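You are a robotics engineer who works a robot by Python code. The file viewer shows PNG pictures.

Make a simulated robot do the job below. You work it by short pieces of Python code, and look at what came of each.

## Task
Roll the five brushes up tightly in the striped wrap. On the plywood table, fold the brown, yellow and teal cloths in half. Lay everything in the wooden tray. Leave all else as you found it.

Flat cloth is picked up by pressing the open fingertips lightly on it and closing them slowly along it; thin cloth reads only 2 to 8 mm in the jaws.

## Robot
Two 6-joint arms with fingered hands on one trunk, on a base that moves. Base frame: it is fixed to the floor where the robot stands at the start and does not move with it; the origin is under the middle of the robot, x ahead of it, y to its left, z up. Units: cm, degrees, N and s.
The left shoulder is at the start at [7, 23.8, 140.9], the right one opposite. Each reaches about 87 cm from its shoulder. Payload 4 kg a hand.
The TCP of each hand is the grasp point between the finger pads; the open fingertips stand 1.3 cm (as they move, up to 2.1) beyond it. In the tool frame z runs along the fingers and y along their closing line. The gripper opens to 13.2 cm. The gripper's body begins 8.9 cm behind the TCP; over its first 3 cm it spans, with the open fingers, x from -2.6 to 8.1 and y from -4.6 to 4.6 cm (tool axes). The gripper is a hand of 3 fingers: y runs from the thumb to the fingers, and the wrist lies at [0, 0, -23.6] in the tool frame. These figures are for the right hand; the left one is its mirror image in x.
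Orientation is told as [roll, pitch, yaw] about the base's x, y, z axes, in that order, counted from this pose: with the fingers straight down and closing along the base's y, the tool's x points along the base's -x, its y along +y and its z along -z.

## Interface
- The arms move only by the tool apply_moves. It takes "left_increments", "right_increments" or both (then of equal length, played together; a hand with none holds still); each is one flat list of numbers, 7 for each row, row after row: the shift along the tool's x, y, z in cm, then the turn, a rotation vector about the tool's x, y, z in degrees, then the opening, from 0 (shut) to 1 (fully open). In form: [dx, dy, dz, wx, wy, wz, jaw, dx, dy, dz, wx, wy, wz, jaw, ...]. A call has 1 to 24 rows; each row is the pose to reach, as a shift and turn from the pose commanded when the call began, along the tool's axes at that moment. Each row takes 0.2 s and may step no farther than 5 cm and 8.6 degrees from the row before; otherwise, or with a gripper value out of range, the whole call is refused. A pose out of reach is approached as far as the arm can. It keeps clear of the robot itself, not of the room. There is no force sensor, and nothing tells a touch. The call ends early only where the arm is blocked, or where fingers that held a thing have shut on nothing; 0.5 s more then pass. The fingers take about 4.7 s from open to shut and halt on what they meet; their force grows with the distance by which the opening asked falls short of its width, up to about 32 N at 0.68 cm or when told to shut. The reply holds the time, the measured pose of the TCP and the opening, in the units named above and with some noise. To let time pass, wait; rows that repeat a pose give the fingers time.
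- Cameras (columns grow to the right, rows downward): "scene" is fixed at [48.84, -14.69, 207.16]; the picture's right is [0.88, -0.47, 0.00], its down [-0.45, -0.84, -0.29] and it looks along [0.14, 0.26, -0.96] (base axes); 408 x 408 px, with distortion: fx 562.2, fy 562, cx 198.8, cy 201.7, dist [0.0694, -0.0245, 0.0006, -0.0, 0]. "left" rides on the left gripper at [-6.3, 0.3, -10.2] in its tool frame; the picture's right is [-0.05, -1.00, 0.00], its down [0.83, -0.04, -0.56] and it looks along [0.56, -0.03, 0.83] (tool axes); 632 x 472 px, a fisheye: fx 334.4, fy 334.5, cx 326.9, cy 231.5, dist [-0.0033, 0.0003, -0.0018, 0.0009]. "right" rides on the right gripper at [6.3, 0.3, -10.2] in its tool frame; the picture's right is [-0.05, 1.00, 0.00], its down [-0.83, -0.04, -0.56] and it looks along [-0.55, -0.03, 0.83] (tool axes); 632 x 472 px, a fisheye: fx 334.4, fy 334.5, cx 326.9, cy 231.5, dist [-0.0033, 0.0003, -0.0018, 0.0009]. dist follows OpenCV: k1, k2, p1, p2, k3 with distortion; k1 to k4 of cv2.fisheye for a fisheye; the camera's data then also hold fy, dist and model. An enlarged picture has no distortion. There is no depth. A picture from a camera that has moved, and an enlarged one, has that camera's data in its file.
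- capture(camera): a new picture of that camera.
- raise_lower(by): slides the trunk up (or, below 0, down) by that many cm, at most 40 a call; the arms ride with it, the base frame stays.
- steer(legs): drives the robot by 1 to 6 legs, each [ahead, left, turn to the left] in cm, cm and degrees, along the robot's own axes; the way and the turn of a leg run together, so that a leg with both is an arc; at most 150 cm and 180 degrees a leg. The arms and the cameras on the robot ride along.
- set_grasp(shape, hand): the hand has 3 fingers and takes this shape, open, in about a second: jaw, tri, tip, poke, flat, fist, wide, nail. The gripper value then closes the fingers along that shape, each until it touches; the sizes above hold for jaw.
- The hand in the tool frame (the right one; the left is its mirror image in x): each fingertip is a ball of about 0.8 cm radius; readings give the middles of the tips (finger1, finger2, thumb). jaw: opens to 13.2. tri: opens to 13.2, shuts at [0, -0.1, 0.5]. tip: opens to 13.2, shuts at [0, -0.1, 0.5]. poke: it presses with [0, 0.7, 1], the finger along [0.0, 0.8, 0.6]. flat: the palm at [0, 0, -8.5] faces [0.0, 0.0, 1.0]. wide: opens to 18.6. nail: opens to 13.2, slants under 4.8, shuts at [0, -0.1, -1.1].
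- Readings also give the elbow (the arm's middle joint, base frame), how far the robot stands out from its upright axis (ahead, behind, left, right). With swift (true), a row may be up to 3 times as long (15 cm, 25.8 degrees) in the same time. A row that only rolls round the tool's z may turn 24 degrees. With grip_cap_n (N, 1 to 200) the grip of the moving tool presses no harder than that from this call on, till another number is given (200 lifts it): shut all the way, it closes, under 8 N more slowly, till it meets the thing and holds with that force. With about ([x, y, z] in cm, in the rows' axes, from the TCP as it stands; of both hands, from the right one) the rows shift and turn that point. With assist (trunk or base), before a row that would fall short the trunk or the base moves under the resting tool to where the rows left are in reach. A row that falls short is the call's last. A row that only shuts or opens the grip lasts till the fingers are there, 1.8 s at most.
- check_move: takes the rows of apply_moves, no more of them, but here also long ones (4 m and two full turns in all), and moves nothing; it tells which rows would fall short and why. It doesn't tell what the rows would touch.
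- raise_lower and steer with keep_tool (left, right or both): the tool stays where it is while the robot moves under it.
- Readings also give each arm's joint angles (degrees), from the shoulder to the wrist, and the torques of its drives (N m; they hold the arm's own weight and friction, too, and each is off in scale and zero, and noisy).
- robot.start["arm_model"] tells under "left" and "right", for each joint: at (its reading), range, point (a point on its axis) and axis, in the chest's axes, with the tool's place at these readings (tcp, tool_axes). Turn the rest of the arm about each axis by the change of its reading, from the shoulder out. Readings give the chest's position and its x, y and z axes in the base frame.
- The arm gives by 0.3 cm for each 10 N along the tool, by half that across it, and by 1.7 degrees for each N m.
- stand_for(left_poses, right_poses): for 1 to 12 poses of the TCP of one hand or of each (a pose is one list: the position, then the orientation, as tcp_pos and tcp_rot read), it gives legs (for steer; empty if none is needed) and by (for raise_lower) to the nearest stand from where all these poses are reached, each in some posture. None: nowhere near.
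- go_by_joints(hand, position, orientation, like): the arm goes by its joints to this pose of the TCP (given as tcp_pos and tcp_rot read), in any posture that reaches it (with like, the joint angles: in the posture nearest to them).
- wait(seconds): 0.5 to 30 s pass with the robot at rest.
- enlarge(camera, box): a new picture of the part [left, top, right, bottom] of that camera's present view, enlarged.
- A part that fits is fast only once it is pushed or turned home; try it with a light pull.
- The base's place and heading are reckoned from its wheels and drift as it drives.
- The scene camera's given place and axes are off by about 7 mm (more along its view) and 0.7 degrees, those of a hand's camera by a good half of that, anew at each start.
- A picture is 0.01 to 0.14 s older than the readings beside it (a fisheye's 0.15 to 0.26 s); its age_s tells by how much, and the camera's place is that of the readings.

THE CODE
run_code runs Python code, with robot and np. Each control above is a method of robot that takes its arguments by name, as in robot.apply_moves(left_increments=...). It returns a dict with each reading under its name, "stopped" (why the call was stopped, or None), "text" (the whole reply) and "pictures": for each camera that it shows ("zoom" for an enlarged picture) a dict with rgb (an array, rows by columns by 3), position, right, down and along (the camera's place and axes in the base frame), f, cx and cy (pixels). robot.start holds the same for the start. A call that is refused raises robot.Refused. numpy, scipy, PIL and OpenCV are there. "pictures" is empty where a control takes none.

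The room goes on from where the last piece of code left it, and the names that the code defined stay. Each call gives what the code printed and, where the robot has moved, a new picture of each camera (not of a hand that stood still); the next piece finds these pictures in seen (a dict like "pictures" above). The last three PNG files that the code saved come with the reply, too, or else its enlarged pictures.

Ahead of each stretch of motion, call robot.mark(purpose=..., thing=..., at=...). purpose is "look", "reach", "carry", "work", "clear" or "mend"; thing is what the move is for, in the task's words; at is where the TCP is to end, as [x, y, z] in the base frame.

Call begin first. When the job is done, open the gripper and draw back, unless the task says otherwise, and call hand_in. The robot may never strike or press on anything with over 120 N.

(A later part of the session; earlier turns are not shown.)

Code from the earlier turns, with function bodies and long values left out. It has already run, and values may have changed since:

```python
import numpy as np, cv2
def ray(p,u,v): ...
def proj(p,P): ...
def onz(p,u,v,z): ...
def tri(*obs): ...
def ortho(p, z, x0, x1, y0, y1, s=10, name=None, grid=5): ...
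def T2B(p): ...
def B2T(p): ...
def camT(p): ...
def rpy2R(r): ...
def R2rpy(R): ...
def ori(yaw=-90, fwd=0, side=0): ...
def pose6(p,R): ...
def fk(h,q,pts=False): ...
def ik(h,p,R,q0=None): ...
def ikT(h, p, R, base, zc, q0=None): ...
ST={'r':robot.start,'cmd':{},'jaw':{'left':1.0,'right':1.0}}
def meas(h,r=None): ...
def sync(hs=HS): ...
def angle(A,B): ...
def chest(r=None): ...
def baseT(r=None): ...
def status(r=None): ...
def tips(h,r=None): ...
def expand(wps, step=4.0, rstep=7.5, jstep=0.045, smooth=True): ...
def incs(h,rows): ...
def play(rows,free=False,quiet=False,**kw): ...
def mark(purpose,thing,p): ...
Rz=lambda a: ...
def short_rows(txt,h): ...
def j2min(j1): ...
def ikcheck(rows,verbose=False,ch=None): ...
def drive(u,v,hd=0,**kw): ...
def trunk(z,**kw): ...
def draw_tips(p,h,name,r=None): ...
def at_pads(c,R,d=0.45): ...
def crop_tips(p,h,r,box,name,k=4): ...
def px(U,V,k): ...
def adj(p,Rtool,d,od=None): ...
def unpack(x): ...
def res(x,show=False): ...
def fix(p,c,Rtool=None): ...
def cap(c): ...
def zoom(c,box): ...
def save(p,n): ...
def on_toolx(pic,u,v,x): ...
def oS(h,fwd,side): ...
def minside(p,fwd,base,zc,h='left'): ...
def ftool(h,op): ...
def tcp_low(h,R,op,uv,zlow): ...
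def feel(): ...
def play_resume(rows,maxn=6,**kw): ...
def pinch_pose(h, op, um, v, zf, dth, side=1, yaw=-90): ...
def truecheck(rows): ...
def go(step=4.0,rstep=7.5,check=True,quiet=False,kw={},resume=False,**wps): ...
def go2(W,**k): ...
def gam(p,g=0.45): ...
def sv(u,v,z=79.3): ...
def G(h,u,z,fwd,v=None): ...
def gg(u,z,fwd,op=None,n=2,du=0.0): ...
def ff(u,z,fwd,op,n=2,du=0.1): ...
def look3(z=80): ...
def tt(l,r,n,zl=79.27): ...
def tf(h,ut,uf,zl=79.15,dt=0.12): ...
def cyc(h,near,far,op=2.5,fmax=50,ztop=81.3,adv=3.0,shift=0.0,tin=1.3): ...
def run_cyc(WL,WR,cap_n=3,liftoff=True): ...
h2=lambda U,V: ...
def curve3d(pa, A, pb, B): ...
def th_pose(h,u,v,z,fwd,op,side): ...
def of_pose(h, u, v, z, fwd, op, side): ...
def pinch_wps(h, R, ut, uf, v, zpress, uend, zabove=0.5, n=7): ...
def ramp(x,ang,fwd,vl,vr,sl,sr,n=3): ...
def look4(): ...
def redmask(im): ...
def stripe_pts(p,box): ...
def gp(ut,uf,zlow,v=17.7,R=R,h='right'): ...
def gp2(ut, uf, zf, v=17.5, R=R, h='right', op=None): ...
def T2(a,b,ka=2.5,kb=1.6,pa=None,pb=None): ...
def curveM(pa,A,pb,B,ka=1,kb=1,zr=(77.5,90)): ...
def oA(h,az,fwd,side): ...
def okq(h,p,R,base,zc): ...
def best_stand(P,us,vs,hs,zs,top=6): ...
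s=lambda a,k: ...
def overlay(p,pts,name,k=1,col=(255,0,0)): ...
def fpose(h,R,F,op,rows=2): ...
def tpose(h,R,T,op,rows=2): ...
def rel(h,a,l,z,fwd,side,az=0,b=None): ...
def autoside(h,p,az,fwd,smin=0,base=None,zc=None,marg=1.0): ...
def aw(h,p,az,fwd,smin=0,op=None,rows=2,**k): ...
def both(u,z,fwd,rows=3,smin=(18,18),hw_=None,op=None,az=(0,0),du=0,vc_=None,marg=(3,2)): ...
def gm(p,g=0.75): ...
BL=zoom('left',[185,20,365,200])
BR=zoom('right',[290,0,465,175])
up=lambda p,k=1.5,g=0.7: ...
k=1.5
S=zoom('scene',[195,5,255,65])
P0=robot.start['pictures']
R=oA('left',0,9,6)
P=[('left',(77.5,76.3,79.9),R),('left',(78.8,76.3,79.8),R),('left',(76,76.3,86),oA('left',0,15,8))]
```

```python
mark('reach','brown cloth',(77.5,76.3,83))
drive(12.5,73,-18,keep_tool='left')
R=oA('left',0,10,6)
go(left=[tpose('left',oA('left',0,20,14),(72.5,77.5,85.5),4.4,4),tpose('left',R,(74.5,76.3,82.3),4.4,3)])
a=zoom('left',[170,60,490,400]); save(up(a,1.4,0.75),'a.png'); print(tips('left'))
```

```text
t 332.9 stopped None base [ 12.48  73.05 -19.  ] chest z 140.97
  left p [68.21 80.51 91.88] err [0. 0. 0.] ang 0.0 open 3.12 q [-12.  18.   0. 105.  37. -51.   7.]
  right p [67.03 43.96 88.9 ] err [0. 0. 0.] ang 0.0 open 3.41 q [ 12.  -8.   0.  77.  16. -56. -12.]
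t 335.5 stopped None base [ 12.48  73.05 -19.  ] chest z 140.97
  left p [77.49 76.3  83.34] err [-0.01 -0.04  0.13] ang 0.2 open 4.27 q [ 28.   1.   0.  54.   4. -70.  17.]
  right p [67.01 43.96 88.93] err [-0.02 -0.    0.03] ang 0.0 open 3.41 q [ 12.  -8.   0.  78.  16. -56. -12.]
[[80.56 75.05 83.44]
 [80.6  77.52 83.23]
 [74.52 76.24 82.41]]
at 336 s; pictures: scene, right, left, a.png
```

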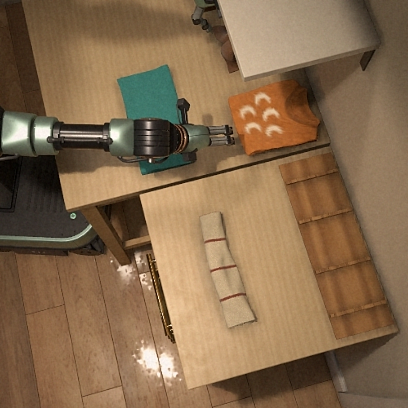

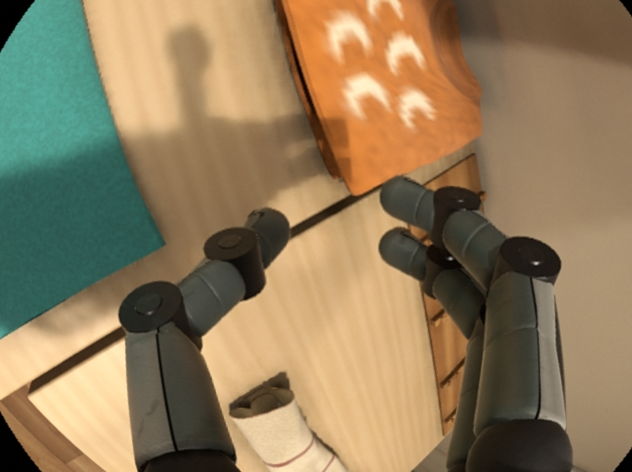

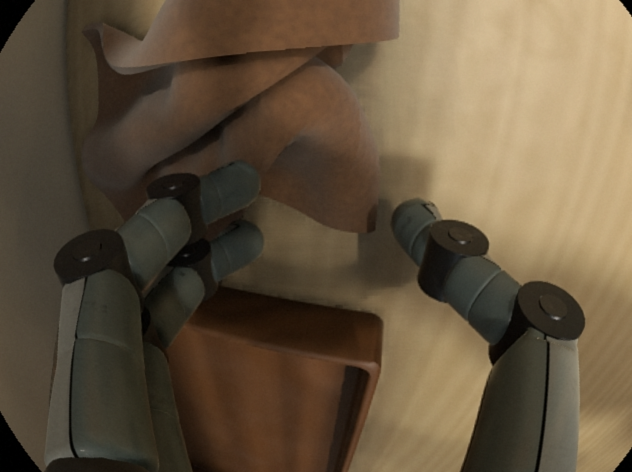

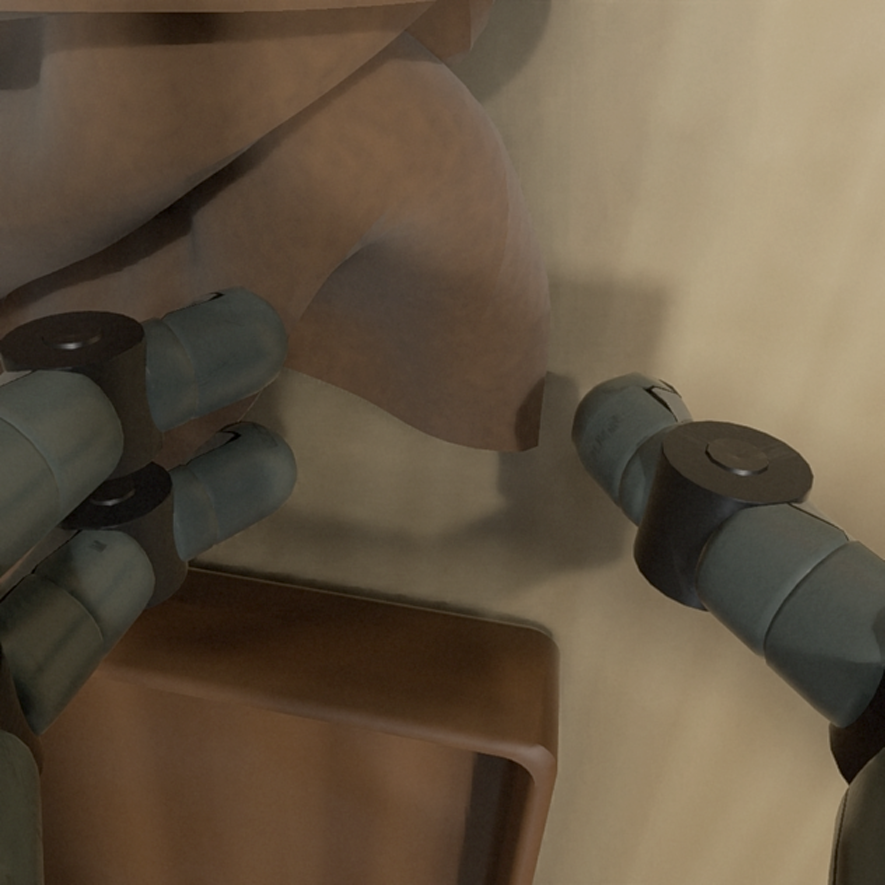

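```python
print('K3',T2((786,873),(537,447),1.5,1.4,BL,a)); 
print('tray',onz(a,*s((545,628),1.4),78.25).round(2))
im=ortho(a,79.4,72,86,68,84,s=50,grid=1); save(gm(im,0.7),'o3.png')
```

```text
K3 (array([75.92, 78.53, 79.  ]), [0.04, 0.04])
tray [75.08 84.04 78.25]
at 336 s; pictures: o3.png
```

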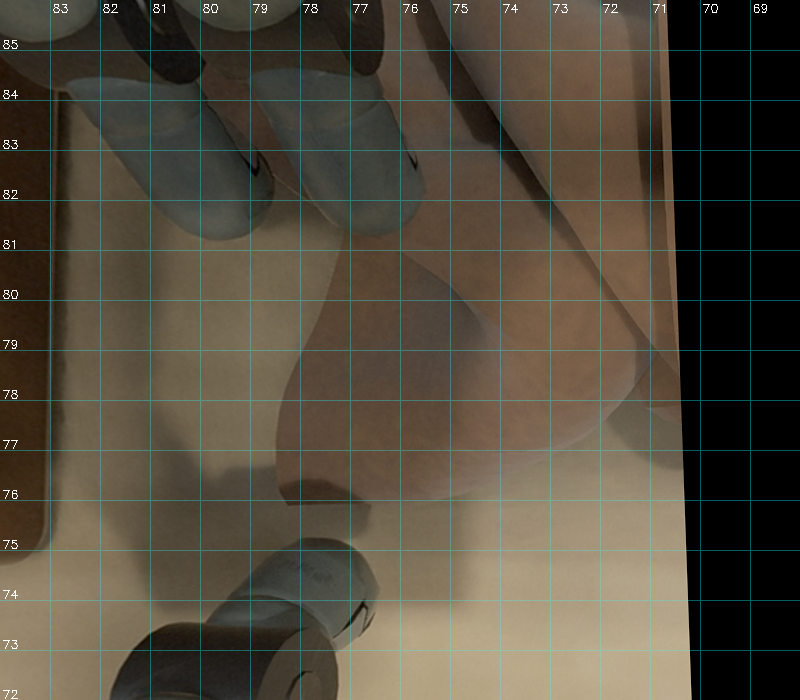

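```python
R=oA('left',4,8,4)
F0=np.array([79.6,77.0,79.62])
W=[fpose('left',R,F0+[-0.2,0,2.2],3.2,2),fpose('left',R,F0+[0,0,0.1],3.2,3)]
go(left=W,quiet=True); print(tips('left'))
W=[fpose('left',oA('left',4,f,4),F0+[du,0,dz],op,3) for op,f,du,dz in [(2.4,8,-0.1,0.0),(1.6,8,-0.3,-0.05),(0.9,8,-0.6,-0.1),(0.0,8,-0.8,-0.15)]]+[(None,None,0,3)]
go(left=W,kw=dict(grip_cap_n=9),resume=True); print(tips('left'))
a=zoom('left',[200,70,460,330]); save(up(a,1.4,0.7),'a.png')
```

```text
[[79.61 75.67 80.01]
 [79.64 78.09 79.77]
 [74.81 76.59 79.34]]
t 340.6 stopped None base [ 12.48  73.05 -19.  ] chest z 140.97
  left p [77.95 76.82 80.21] err [ 0.11 -0.15  0.34] ang 0.4 open 1.13 q [ 35.   1.   0.  37.   2. -62.  21.]
  right p [66.97 43.95 88.95] err [-0.06 -0.01  0.05] ang 0.0 open 3.41 q [ 12.  -8.   0.  77.  16. -56. -12.]
[[79.53 75.66 80.  ]
 [78.71 78.05 79.93]
 [77.06 76.76 79.75]]
at 341 s; pictures: scene, left, a.png
```

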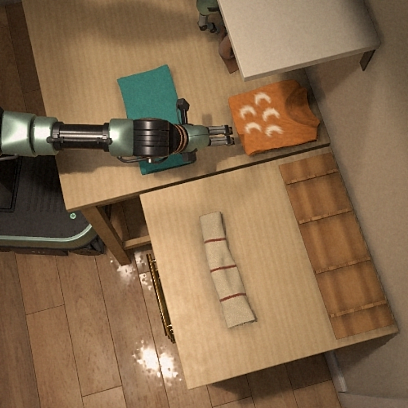

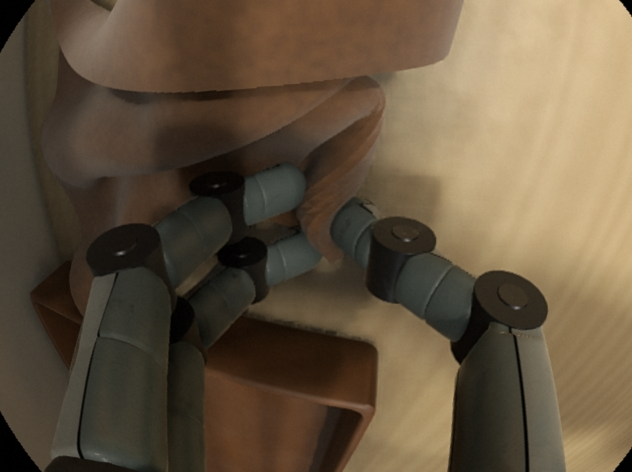

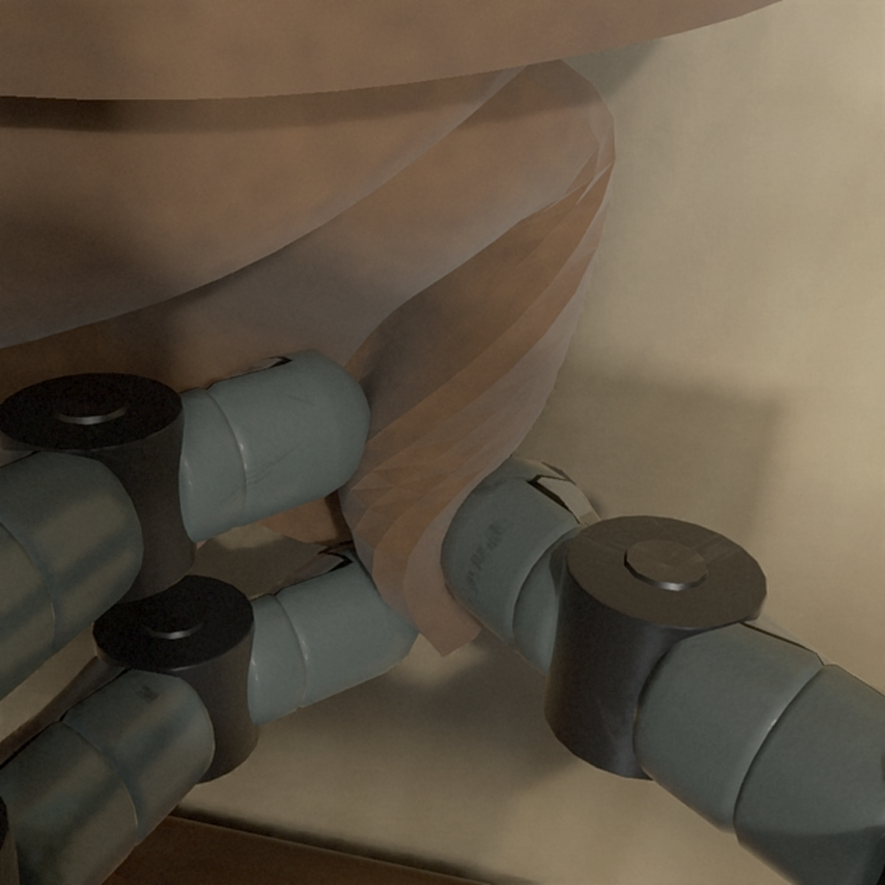

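```python
mark('carry','brown cloth',(58,88,108))
p=ST['cmd']['left'][0].copy()
go(left=[(p+[0,0,1.2],oA('left',4,10,4),0,3),(p+[-3,1.0,4.5],oA('left',2,14,8),0,4)],kw=dict(grip_cap_n=9),resume=True); print(tips('left'))
a=zoom('left',[170,40,490,360]); save(up(a,1.4,0.7),'a.png')
```

```text
t 342.4 stopped None base [ 12.48  73.05 -19.  ] chest z 140.97
  left p [74.78 77.87 84.57] err [-0.06 -0.1   0.2 ] ang 0.1 open 0.89 q [ 17.   2.   0.  71.   5. -72.  18.]
  right p [66.97 43.99 88.96] err [-0.06  0.03  0.06] ang 0.0 open 3.41 q [ 12.  -8.   0.  77.  16. -56. -12.]
[[75.9  76.66 84.71]
 [75.59 78.95 84.27]
 [73.93 77.79 84.22]]
at 342 s; pictures: scene, left, a.png
```

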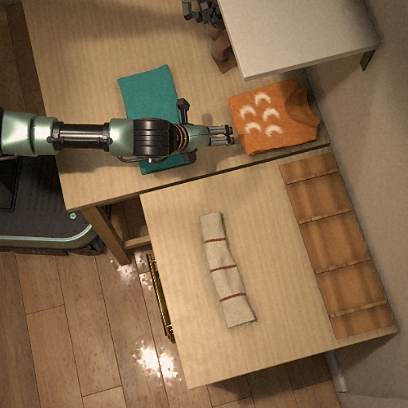

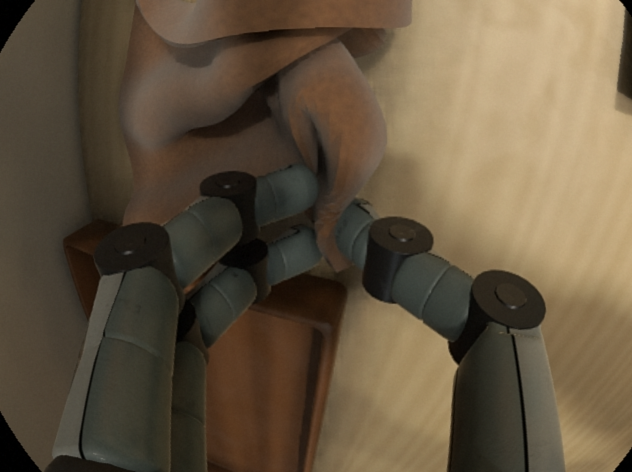

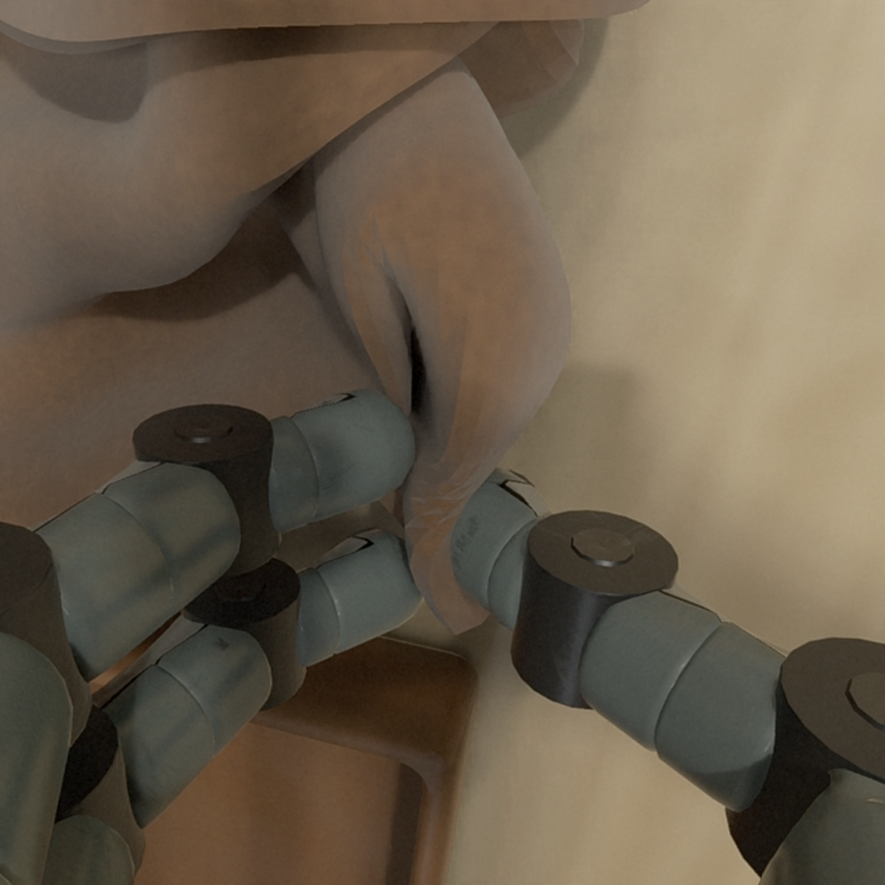

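```python
go(left=[((70,78.5,92),oA('left',-4,20,10),0,5),((67,79,101),oA('left',-10,25,10),0,5),((66.5,79.5,107),oA('left',-16,28,10),0,3)],kw=dict(grip_cap_n=9),resume=True,step=2.5)
S=zoom('scene',[150,0,260,110]); save(up(S,2,0.9),'z2.png')
```

```text
t 345.7 stopped None base [ 12.48  73.05 -19.  ] chest z 140.96
  left p [ 66.48  79.45 107.16] err [-0.02 -0.05  0.16] ang 0.2 open 0.86 q [   3.   12.    0.  127.   20. -100.   12.]
  right p [67.02 44.   88.93] err [-0.01  0.04  0.03] ang 0.0 open 3.41 q [ 12.  -8.   0.  77.  16. -56. -12.]
at 346 s; pictures: scene, left, z2.png
```

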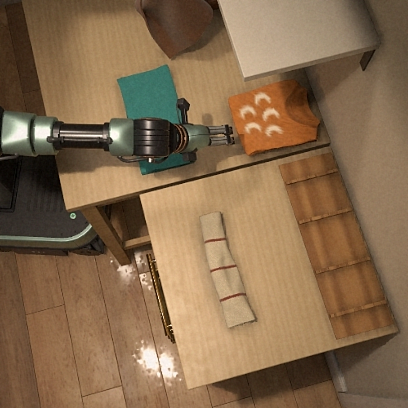

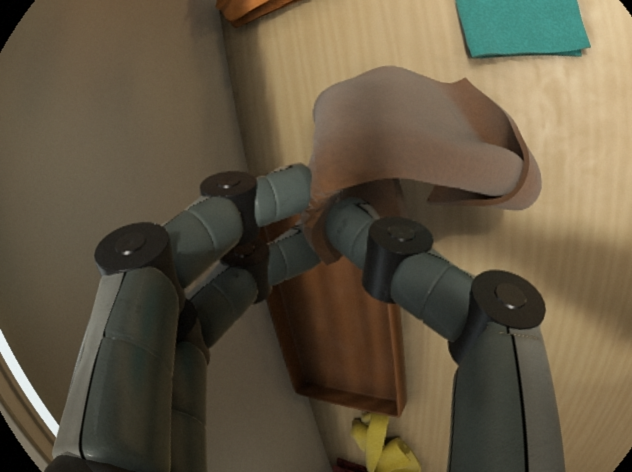

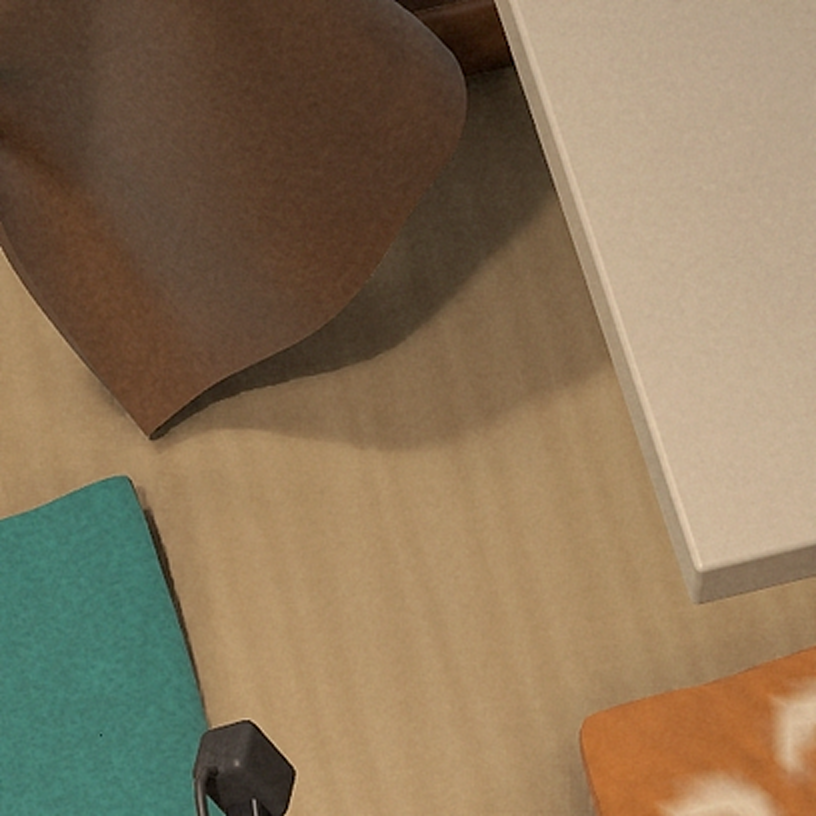

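```python
drive(-4,90,0)
mark('reach','brown cloth',(52,78,94))
go2([(aw('left',(53,103,110),-10,22,24,None,4,marg=3),aw('right',(52,78,95),0,12,62,3.5,4))],kw=dict(grip_cap_n=9),resume=True,step=3)
save(np.hstack([gm(cap('left')),gm(cap('right'))]),'z1.png')
```

```text
t 352.0 stopped None base [-4.41 89.82  0.3 ] chest z 140.97
  left p [ 44.24 113.81 107.12] err [0. 0. 0.] ang 0.0 open 0.84 q [   3.   12.    0.  127.   20. -100.   12.]
  right p [56.31 80.48 88.93] err [0. 0. 0.] ang 0.0 open 3.41 q [ 12.  -8.   0.  77.  16. -56. -12.]
l [ 53 103 110] az -10 fwd 22 side 24.0 [  26.    0.    0.  100.   29. -107.   -2.]
Traceback (most recent call last):
  File "code155", line 3, in <module>
    go2([(aw('left',(53,103,110),-10,22,24,None,4,marg=3),aw('right',(52,78,95),0,12,62,3.5,4))],kw=dict(grip_cap_n=9),resume=True,step=3)
                                                          ~~^^^^^^^^^^^^^^^^^^^^^^^^^^^^^^^^^^
  File "code137", line 8, in aw
    R,s,q=autoside(h,p,az,fwd,smin,**k); print(h[0],np.round(p,1),'az',az,'fwd',fwd,'side',s,q.round(0))
          ~~~~~~~~^^^^^^^^^^^^^^^^^^^^^
  File "code137", line 6, in autoside
    return None,None,q
                     ^
UnboundLocalError: cannot access local variable 'q' where it is not associated with a value
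at 352 s; pictures: scene, right, left
```

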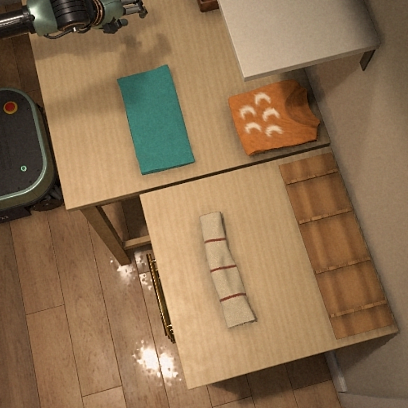

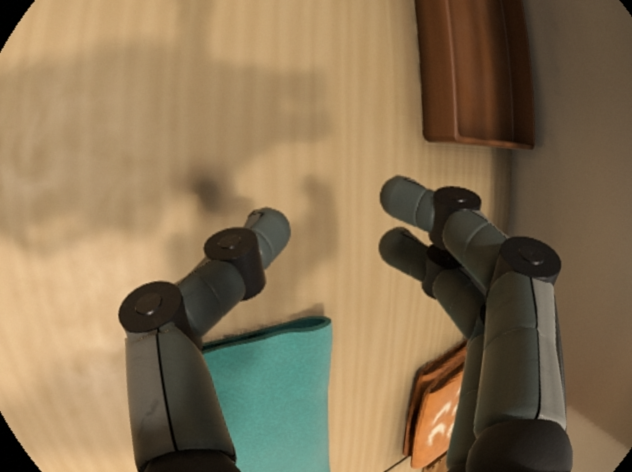

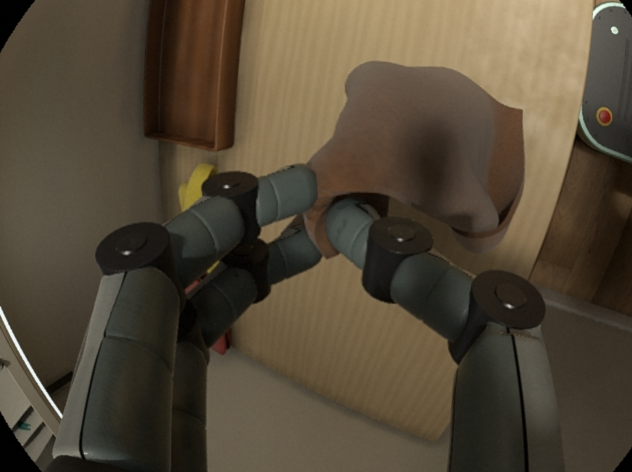

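```python
def autoside(h,p,az,fwd,smin=0,base=None,zc=None,marg=1.0):
    base=tuple(baseT()) if base is None else base; zc=ST['r']['chest position'][2] if zc is None else zc
    for s in np.arange(smin,max(50,smin+15),1.0):
        R=oA(h,az,fwd,s); q,e,el=ikT(h,p,R,base,zc)
        if e<0.1 and q[1]>=j2min(q[0])+marg: return R,s,q
    return None,None,q
a=zoom('left',[280,40,540,300]); save(up(a,1.5,0.65),'a.png'); print(a['position'], meas('left')[1].round(2))
b=zoom('left',[290,150,410,270]); save(up(b,1.2,0.55),'b.png')
```

```text
[ 40.01 109.43 116.13] [[ 0.03  0.88  0.47]
 [ 0.99  0.05 -0.15]
 [-0.15  0.47 -0.87]]
at 356 s; pictures: a.png, b.png
```

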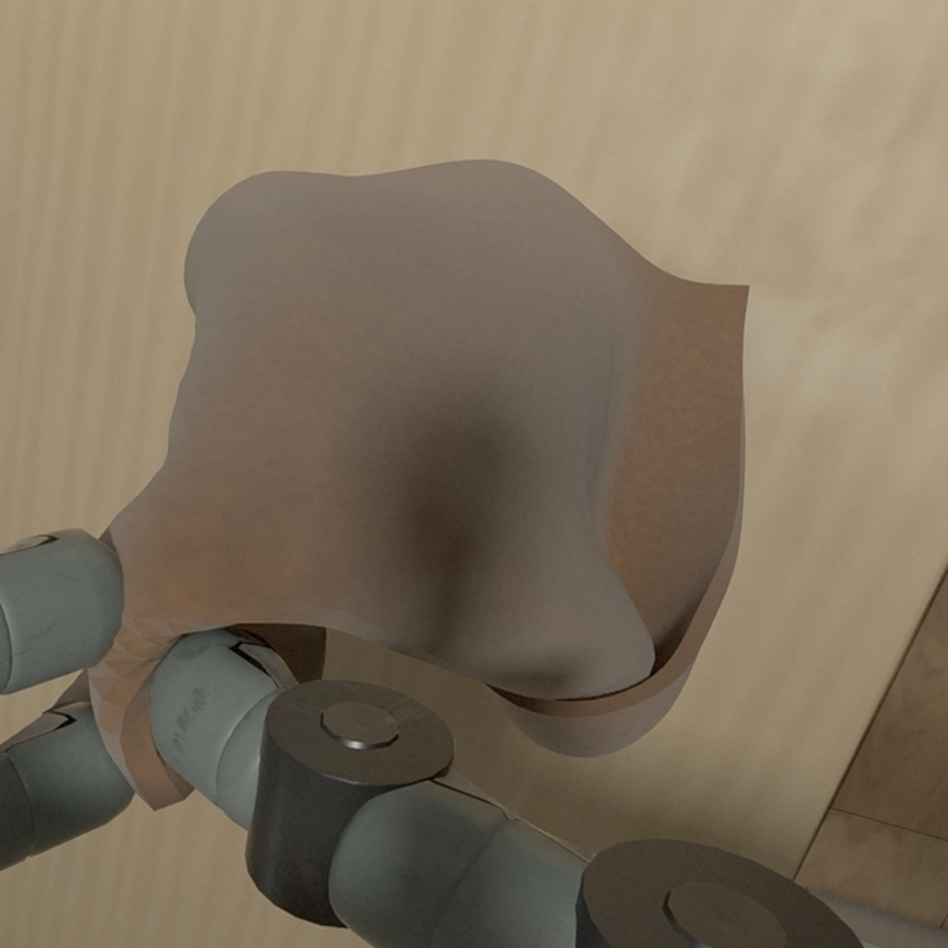

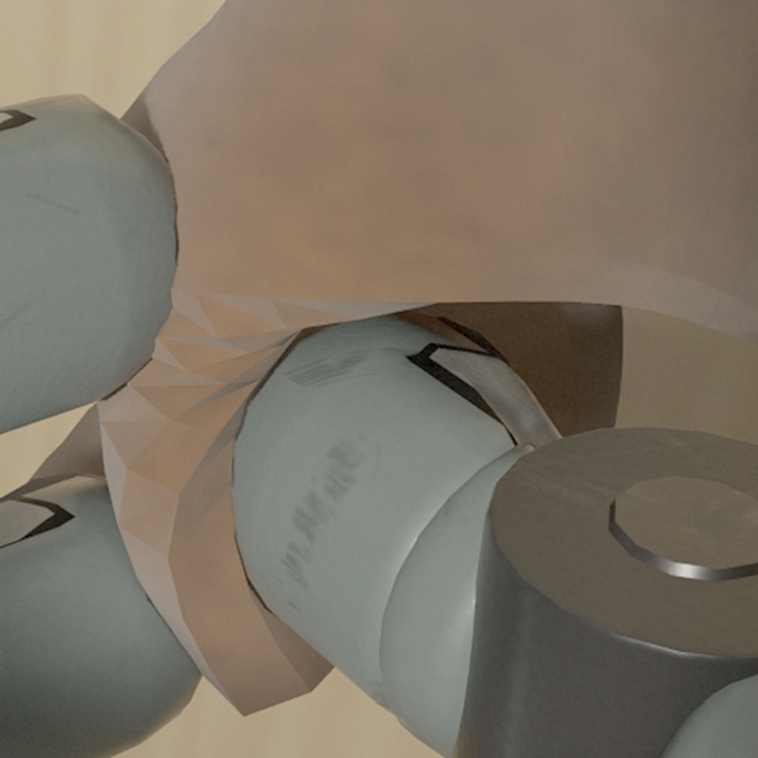

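```python
def oT(h,az,lf,ls):
    # yaw az first, then lean: ls inward, lf ahead (table axes)
    return ori(-90+az,lf,-ls if h=='left' else ls)
b_=tuple(baseT())
for az in (45,60,75):
    R=oT('left',az,25,18); print(az,okq('left',(54,104,111),R,b_,141))
print(okq('right',(54,76,96),oT('right',0,12,66),b_,141))
go(left=[((54,104,111),oT('left',60,25,18),None,10)],right=[((54,76,96),oT('right',0,12,66),3.5,10)],kw=dict(grip_cap_n=9),resume=True,step=3)
save(np.hstack([gm(cap('left')),gm(cap('right'))]),'z1.png')
```

```text
45 (np.float64(5.548622295665214), array([  24.,   -5.,    0.,  106.,   13., -105.,   48.]), array([ 18., 111., 113.]))
60 (np.float64(5.547539791555984), array([  24.,   -5.,    0.,  106.,   13., -105.,   63.]), array([ 18., 111., 113.]))
75 (np.float64(5.546857897000743), array([  24.,   -5.,    0.,  106.,   13., -105.,   78.]), array([ 18., 111., 113.]))
(np.float64(25.98571257406536), array([ 34.,  12.,   0.,  39.,  76., -87., -29.]), array([ 23.,  60., 117.]))
t 360.7 stopped None base [-4.41 89.81  0.3 ] chest z 140.97
  left p [ 54.   103.98 110.92] err [-0.   -0.02 -0.08] ang 0.2 open 0.84 q [  24.   -6.    0.  106.   12. -105.   63.]
  right p [53.98 76.04 96.02] err [-0.02  0.04  0.02] ang 0.1 open 3.53 q [ 34.  12.   0.  40.  77. -88. -29.]
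at 361 s; pictures: scene, right, left, z1.png
```

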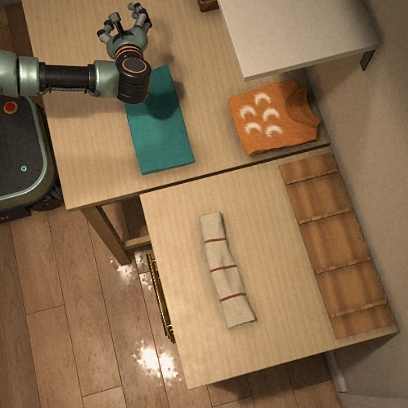

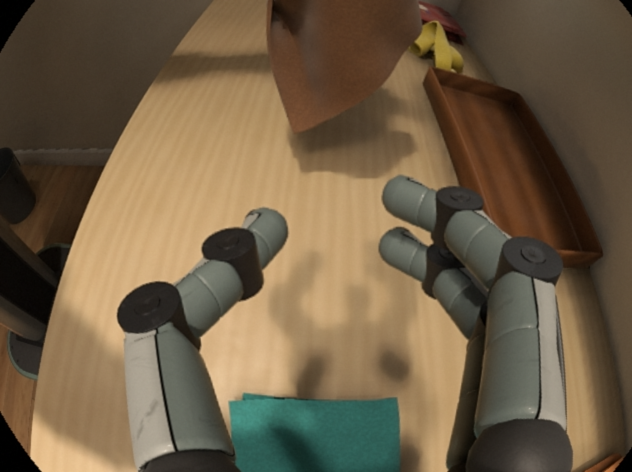

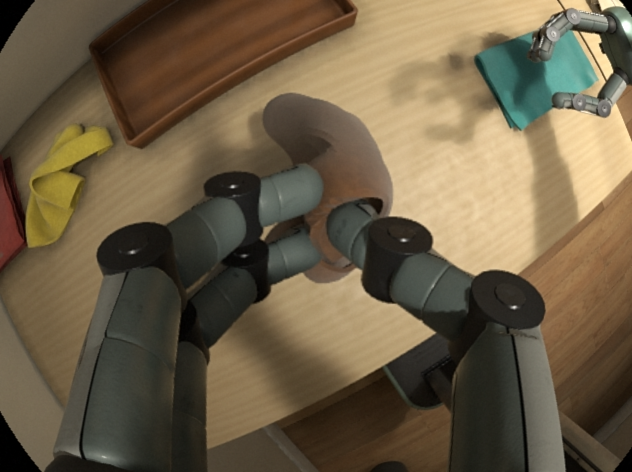

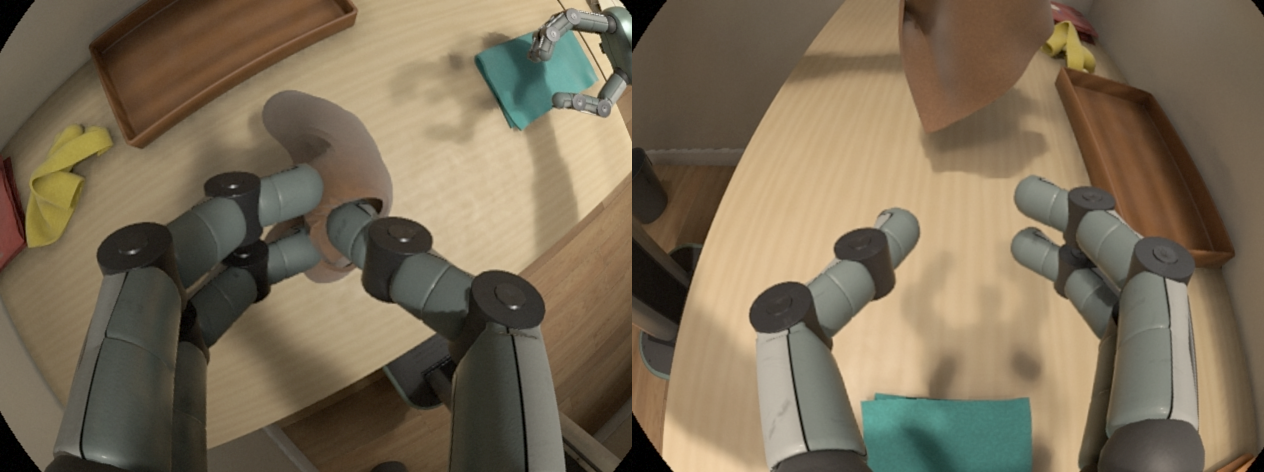

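```python
print(okq('right',(50,85,97),oT('right',0,10,86),b_,141))
go(right=[((50,85,97),oT('right',0,10,86),3.5,4)],kw=dict(grip_cap_n=9),resume=True,step=3)
a=zoom('right',[210,0,490,280]); save(up(a,1.5,0.65),'a.png'); print(a['position'])
```

```text
(np.float64(15.430870513645292), array([ 36.,   4.,   0.,  23.,  89., -91., -40.]), array([ 24.,  64., 117.]))
t 366.5 stopped None base [-4.41 89.81  0.3 ] chest z 140.96
  left p [ 53.98 104.06 110.89] err [-0.02  0.06 -0.11] ang 0.2 open 0.84 q [  24.   -6.    0.  106.   12. -105.   63.]
  right p [50.   84.92 96.97] err [-0.   -0.08 -0.03] ang 0.2 open 3.53 q [ 35.   5.   0.  26.  89. -92. -39.]
[ 48.72  74.89 104.58]
at 367 s; pictures: scene, right, a.png
```

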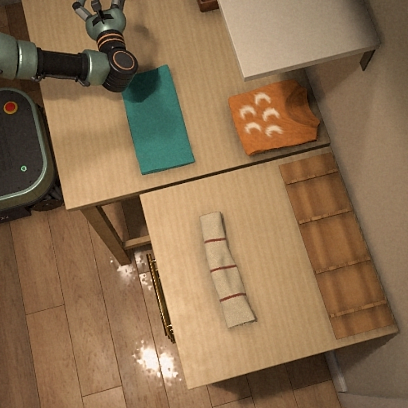

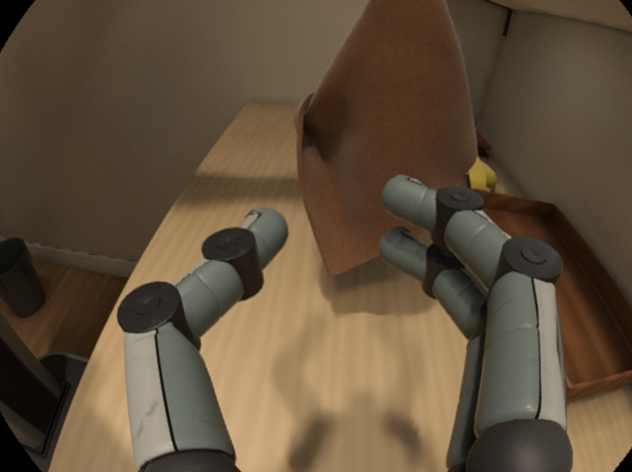

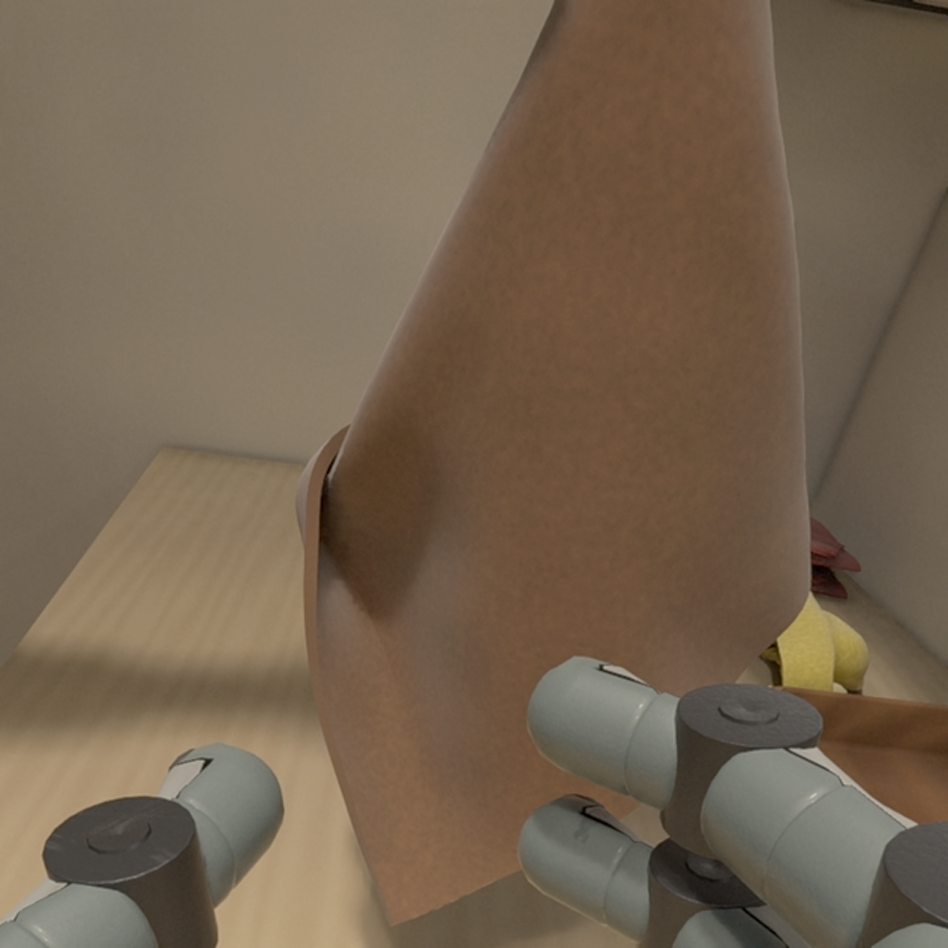

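```python
mark('work','brown cloth',(54,104,111))
go(left=[((54,104,111),oT('left',110,25,18),None,6),((54,104,111),oT('left',155,25,18),None,6)],kw=dict(grip_cap_n=9),resume=True,step=3)
a=zoom('right',[210,0,490,280]); save(up(a,1.5,0.65),'a.png'); print(a['position'])
b=zoom('left',[190,60,470,340]); save(up(b,1.2,0.6),'b.png')
```

```text
t 370.3 stopped None base [-4.41 89.81  0.3 ] chest z 140.97
  left p [ 53.94 104.01 110.97] err [-0.06  0.01 -0.03] ang 0.3 open 0.38 q [  25.   -6.    0.  106.   13. -106.  158.]
  right p [50.   84.92 97.  ] err [-0.   -0.08  0.  ] ang 0.2 open 3.53 q [ 35.   5.   0.  26.  89. -92. -39.]
[ 48.72  74.89 104.6 ]
at 371 s; pictures: scene, left, a.png, b.png
```

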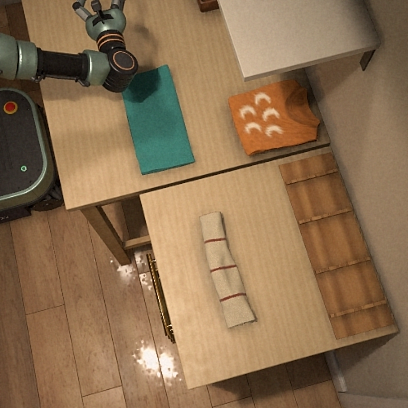

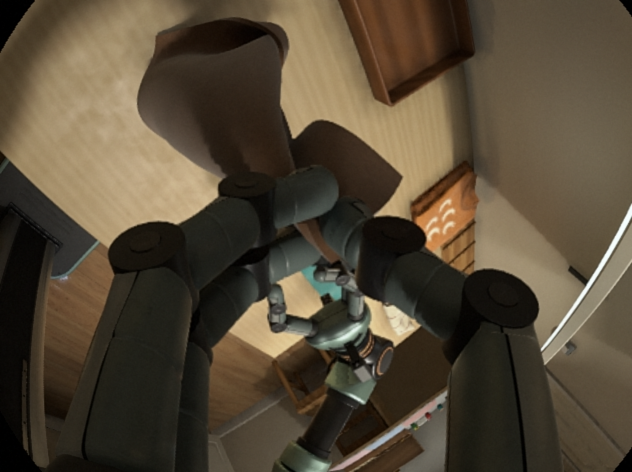

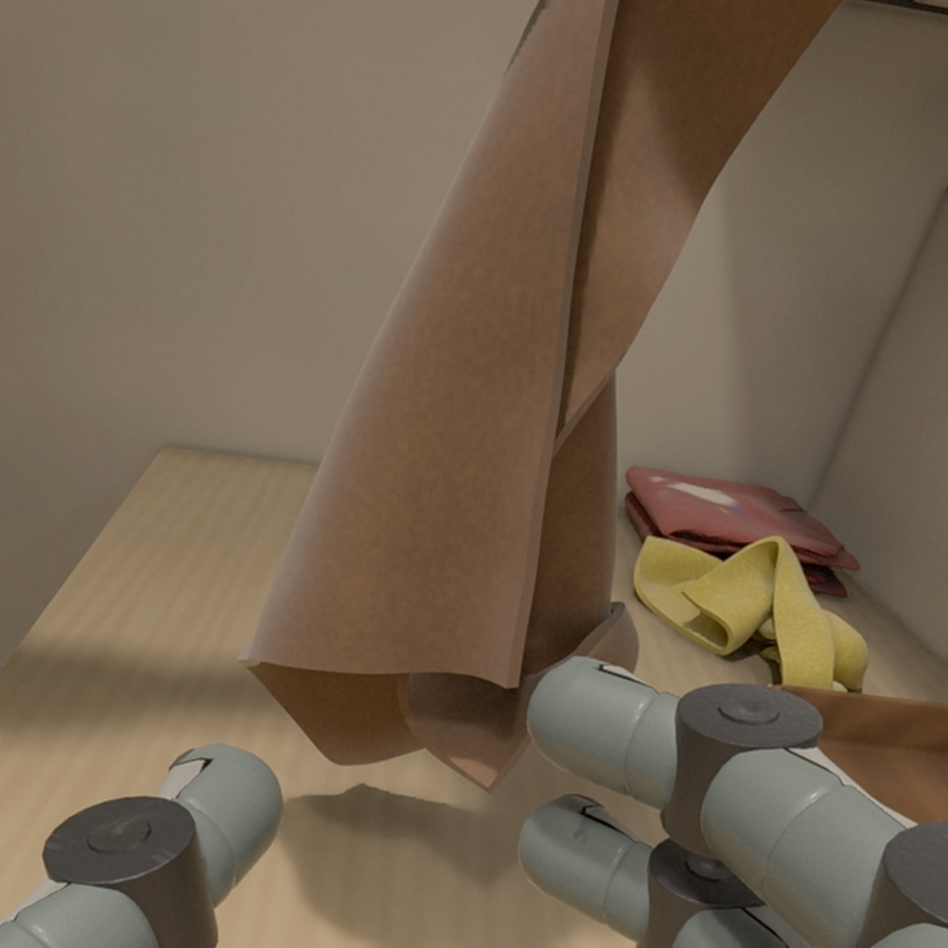

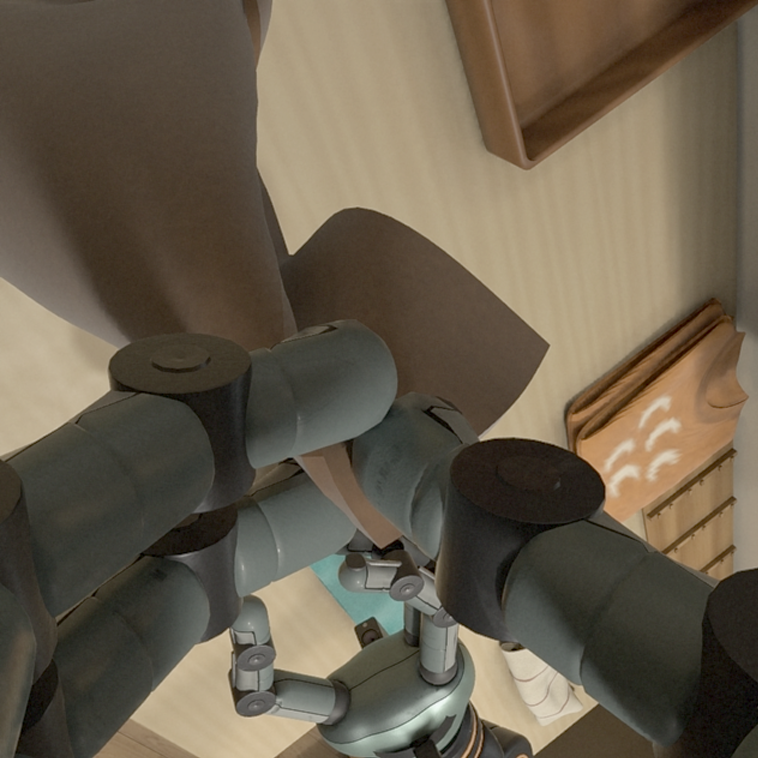

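```python
c=zoom('left',[270,150,410,290]); save(up(c,1.3,0.55),'b.png')
Lf=cap('left'); save(up(Lf,1.6,0.55),'c.png')
d=zoom('right',[320,0,520,200]); save(up(d,1.3,0.6),'d.png')
print(curveM(b,[(548,347),(490,290),(420,235),(355,208),(320,228)],a,[(835,0),(775,95),(710,190),(665,290),(615,370),(555,450)],1.2,1.5,zr=(80,115)))
print(tips('left'))
```

```text
[[ 58.35 100.44 108.27   2.64]
 [ 58.15 101.48 107.     0.86]
 [ 57.79 102.47 105.46   0.35]
 [ 57.34 102.75 103.64   0.56]
 [ 56.78 102.   102.23   0.82]]
[[ 54.23 105.21 110.33]
 [ 52.89 103.12 110.12]
 [ 54.49 103.7  111.12]]
at 376 s; pictures: b.png, c.png, d.png
```

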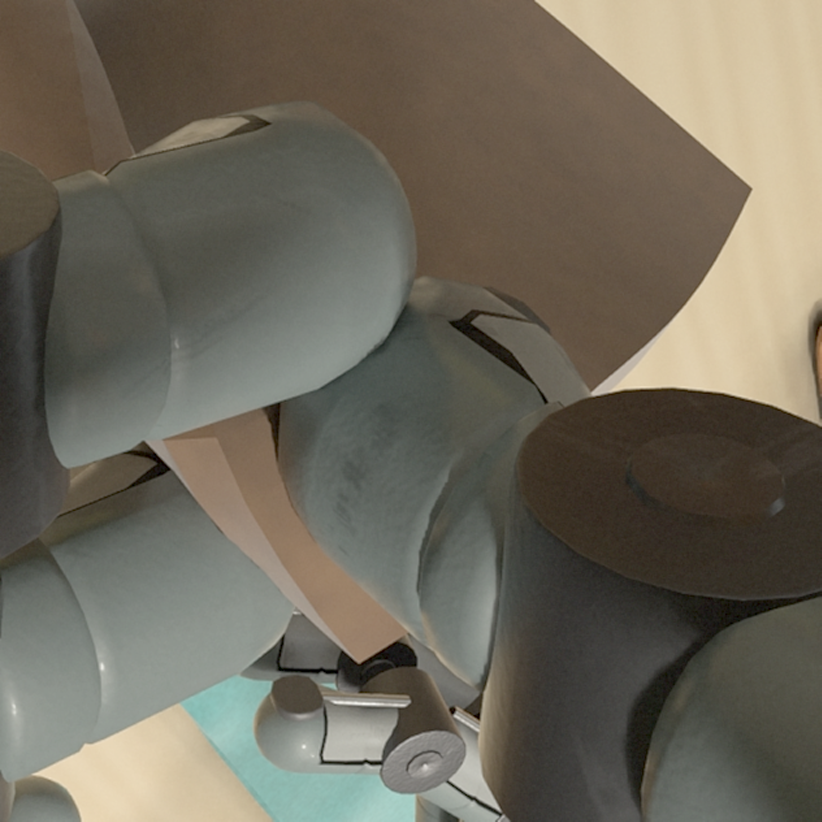

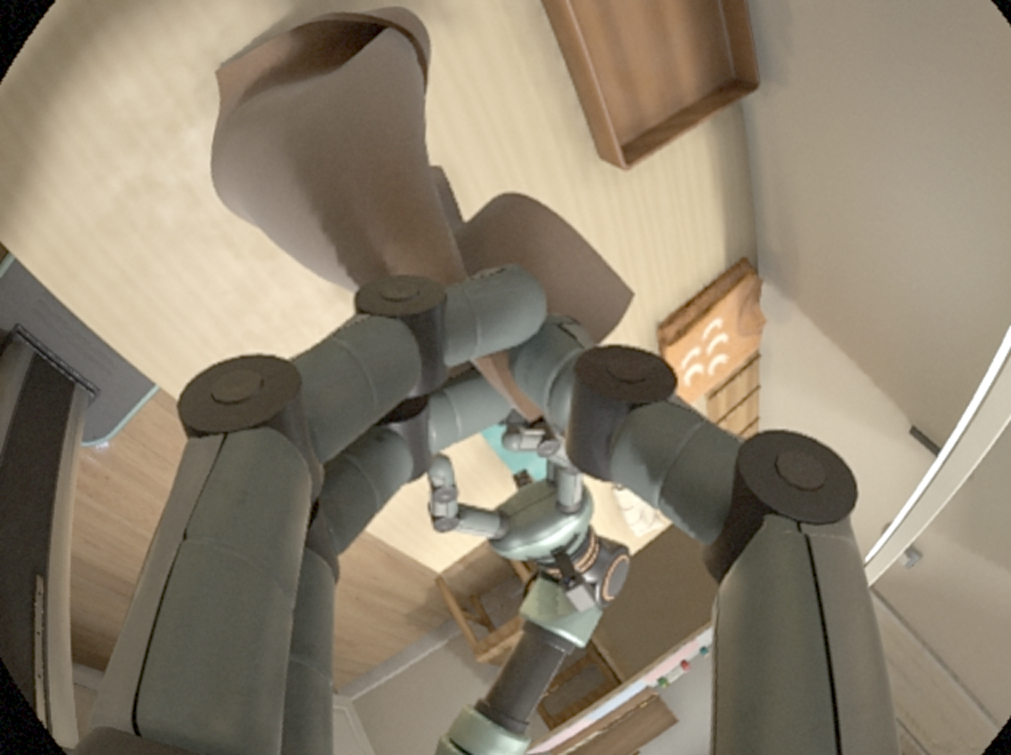

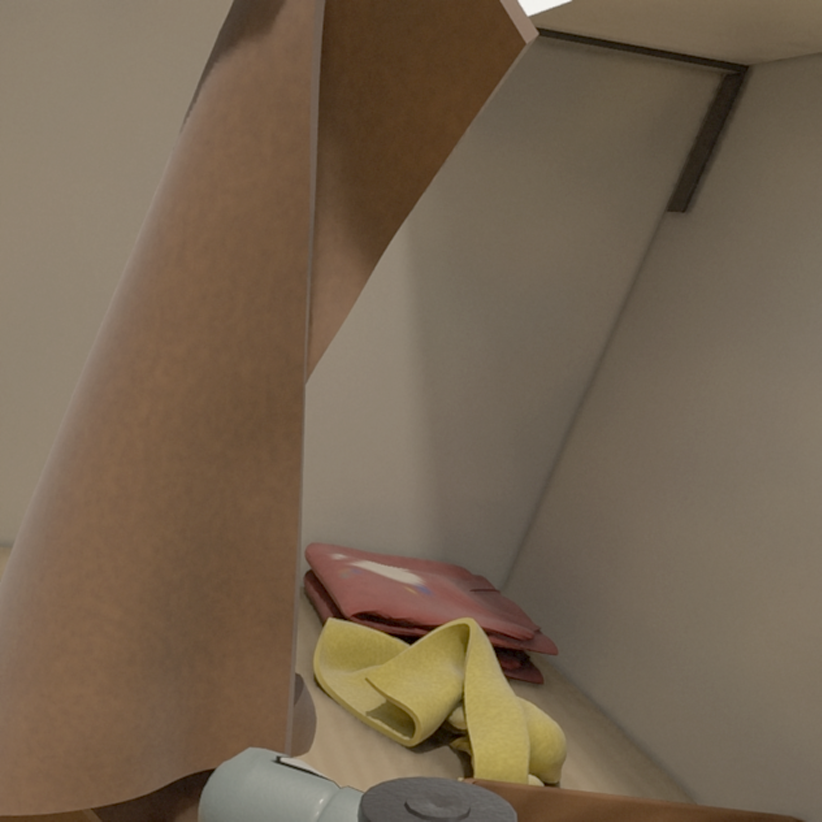

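```python
e=zoom('left',[230,60,330,160]); 
o,dv=ray(a,*s((515,688),1.5)); Ps=[o+dv*(v-o[1])/dv[1] for v in np.arange(98,112,1.0)]
im=overlay({**e,'rgb':gm(e,0.5)},Ps,'b.png',1.4); print(np.round(Ps,1))
print(tri((a,*s((515,688),1.5)),(Lf,*s((437,167),1.6))))
print('K2?',tri((a,*s((345,765),1.5)),(Lf,*s((218,73),1.6))))
```

```text
[[ 54.5  98.   91.9]
 [ 54.7  99.   91.4]
 [ 55.  100.   90.8]
 [ 55.2 101.   90.3]
 [ 55.5 102.   89.8]
 [ 55.7 103.   89.2]
 [ 55.9 104.   88.7]
 [ 56.2 105.   88.1]
 [ 56.4 106.   87.6]
 [ 56.7 107.   87. ]
 [ 56.9 108.   86.5]
 [ 57.2 109.   85.9]
 [ 57.4 110.   85.4]
 [ 57.7 111.   84.8]]
(array([56.38, 99.68, 91.29]), [1.51, 1.51])
K2? (array([ 50.5 , 110.  ,  80.05]), [0.48, 0.48])
at 377 s; pictures: b.png
```

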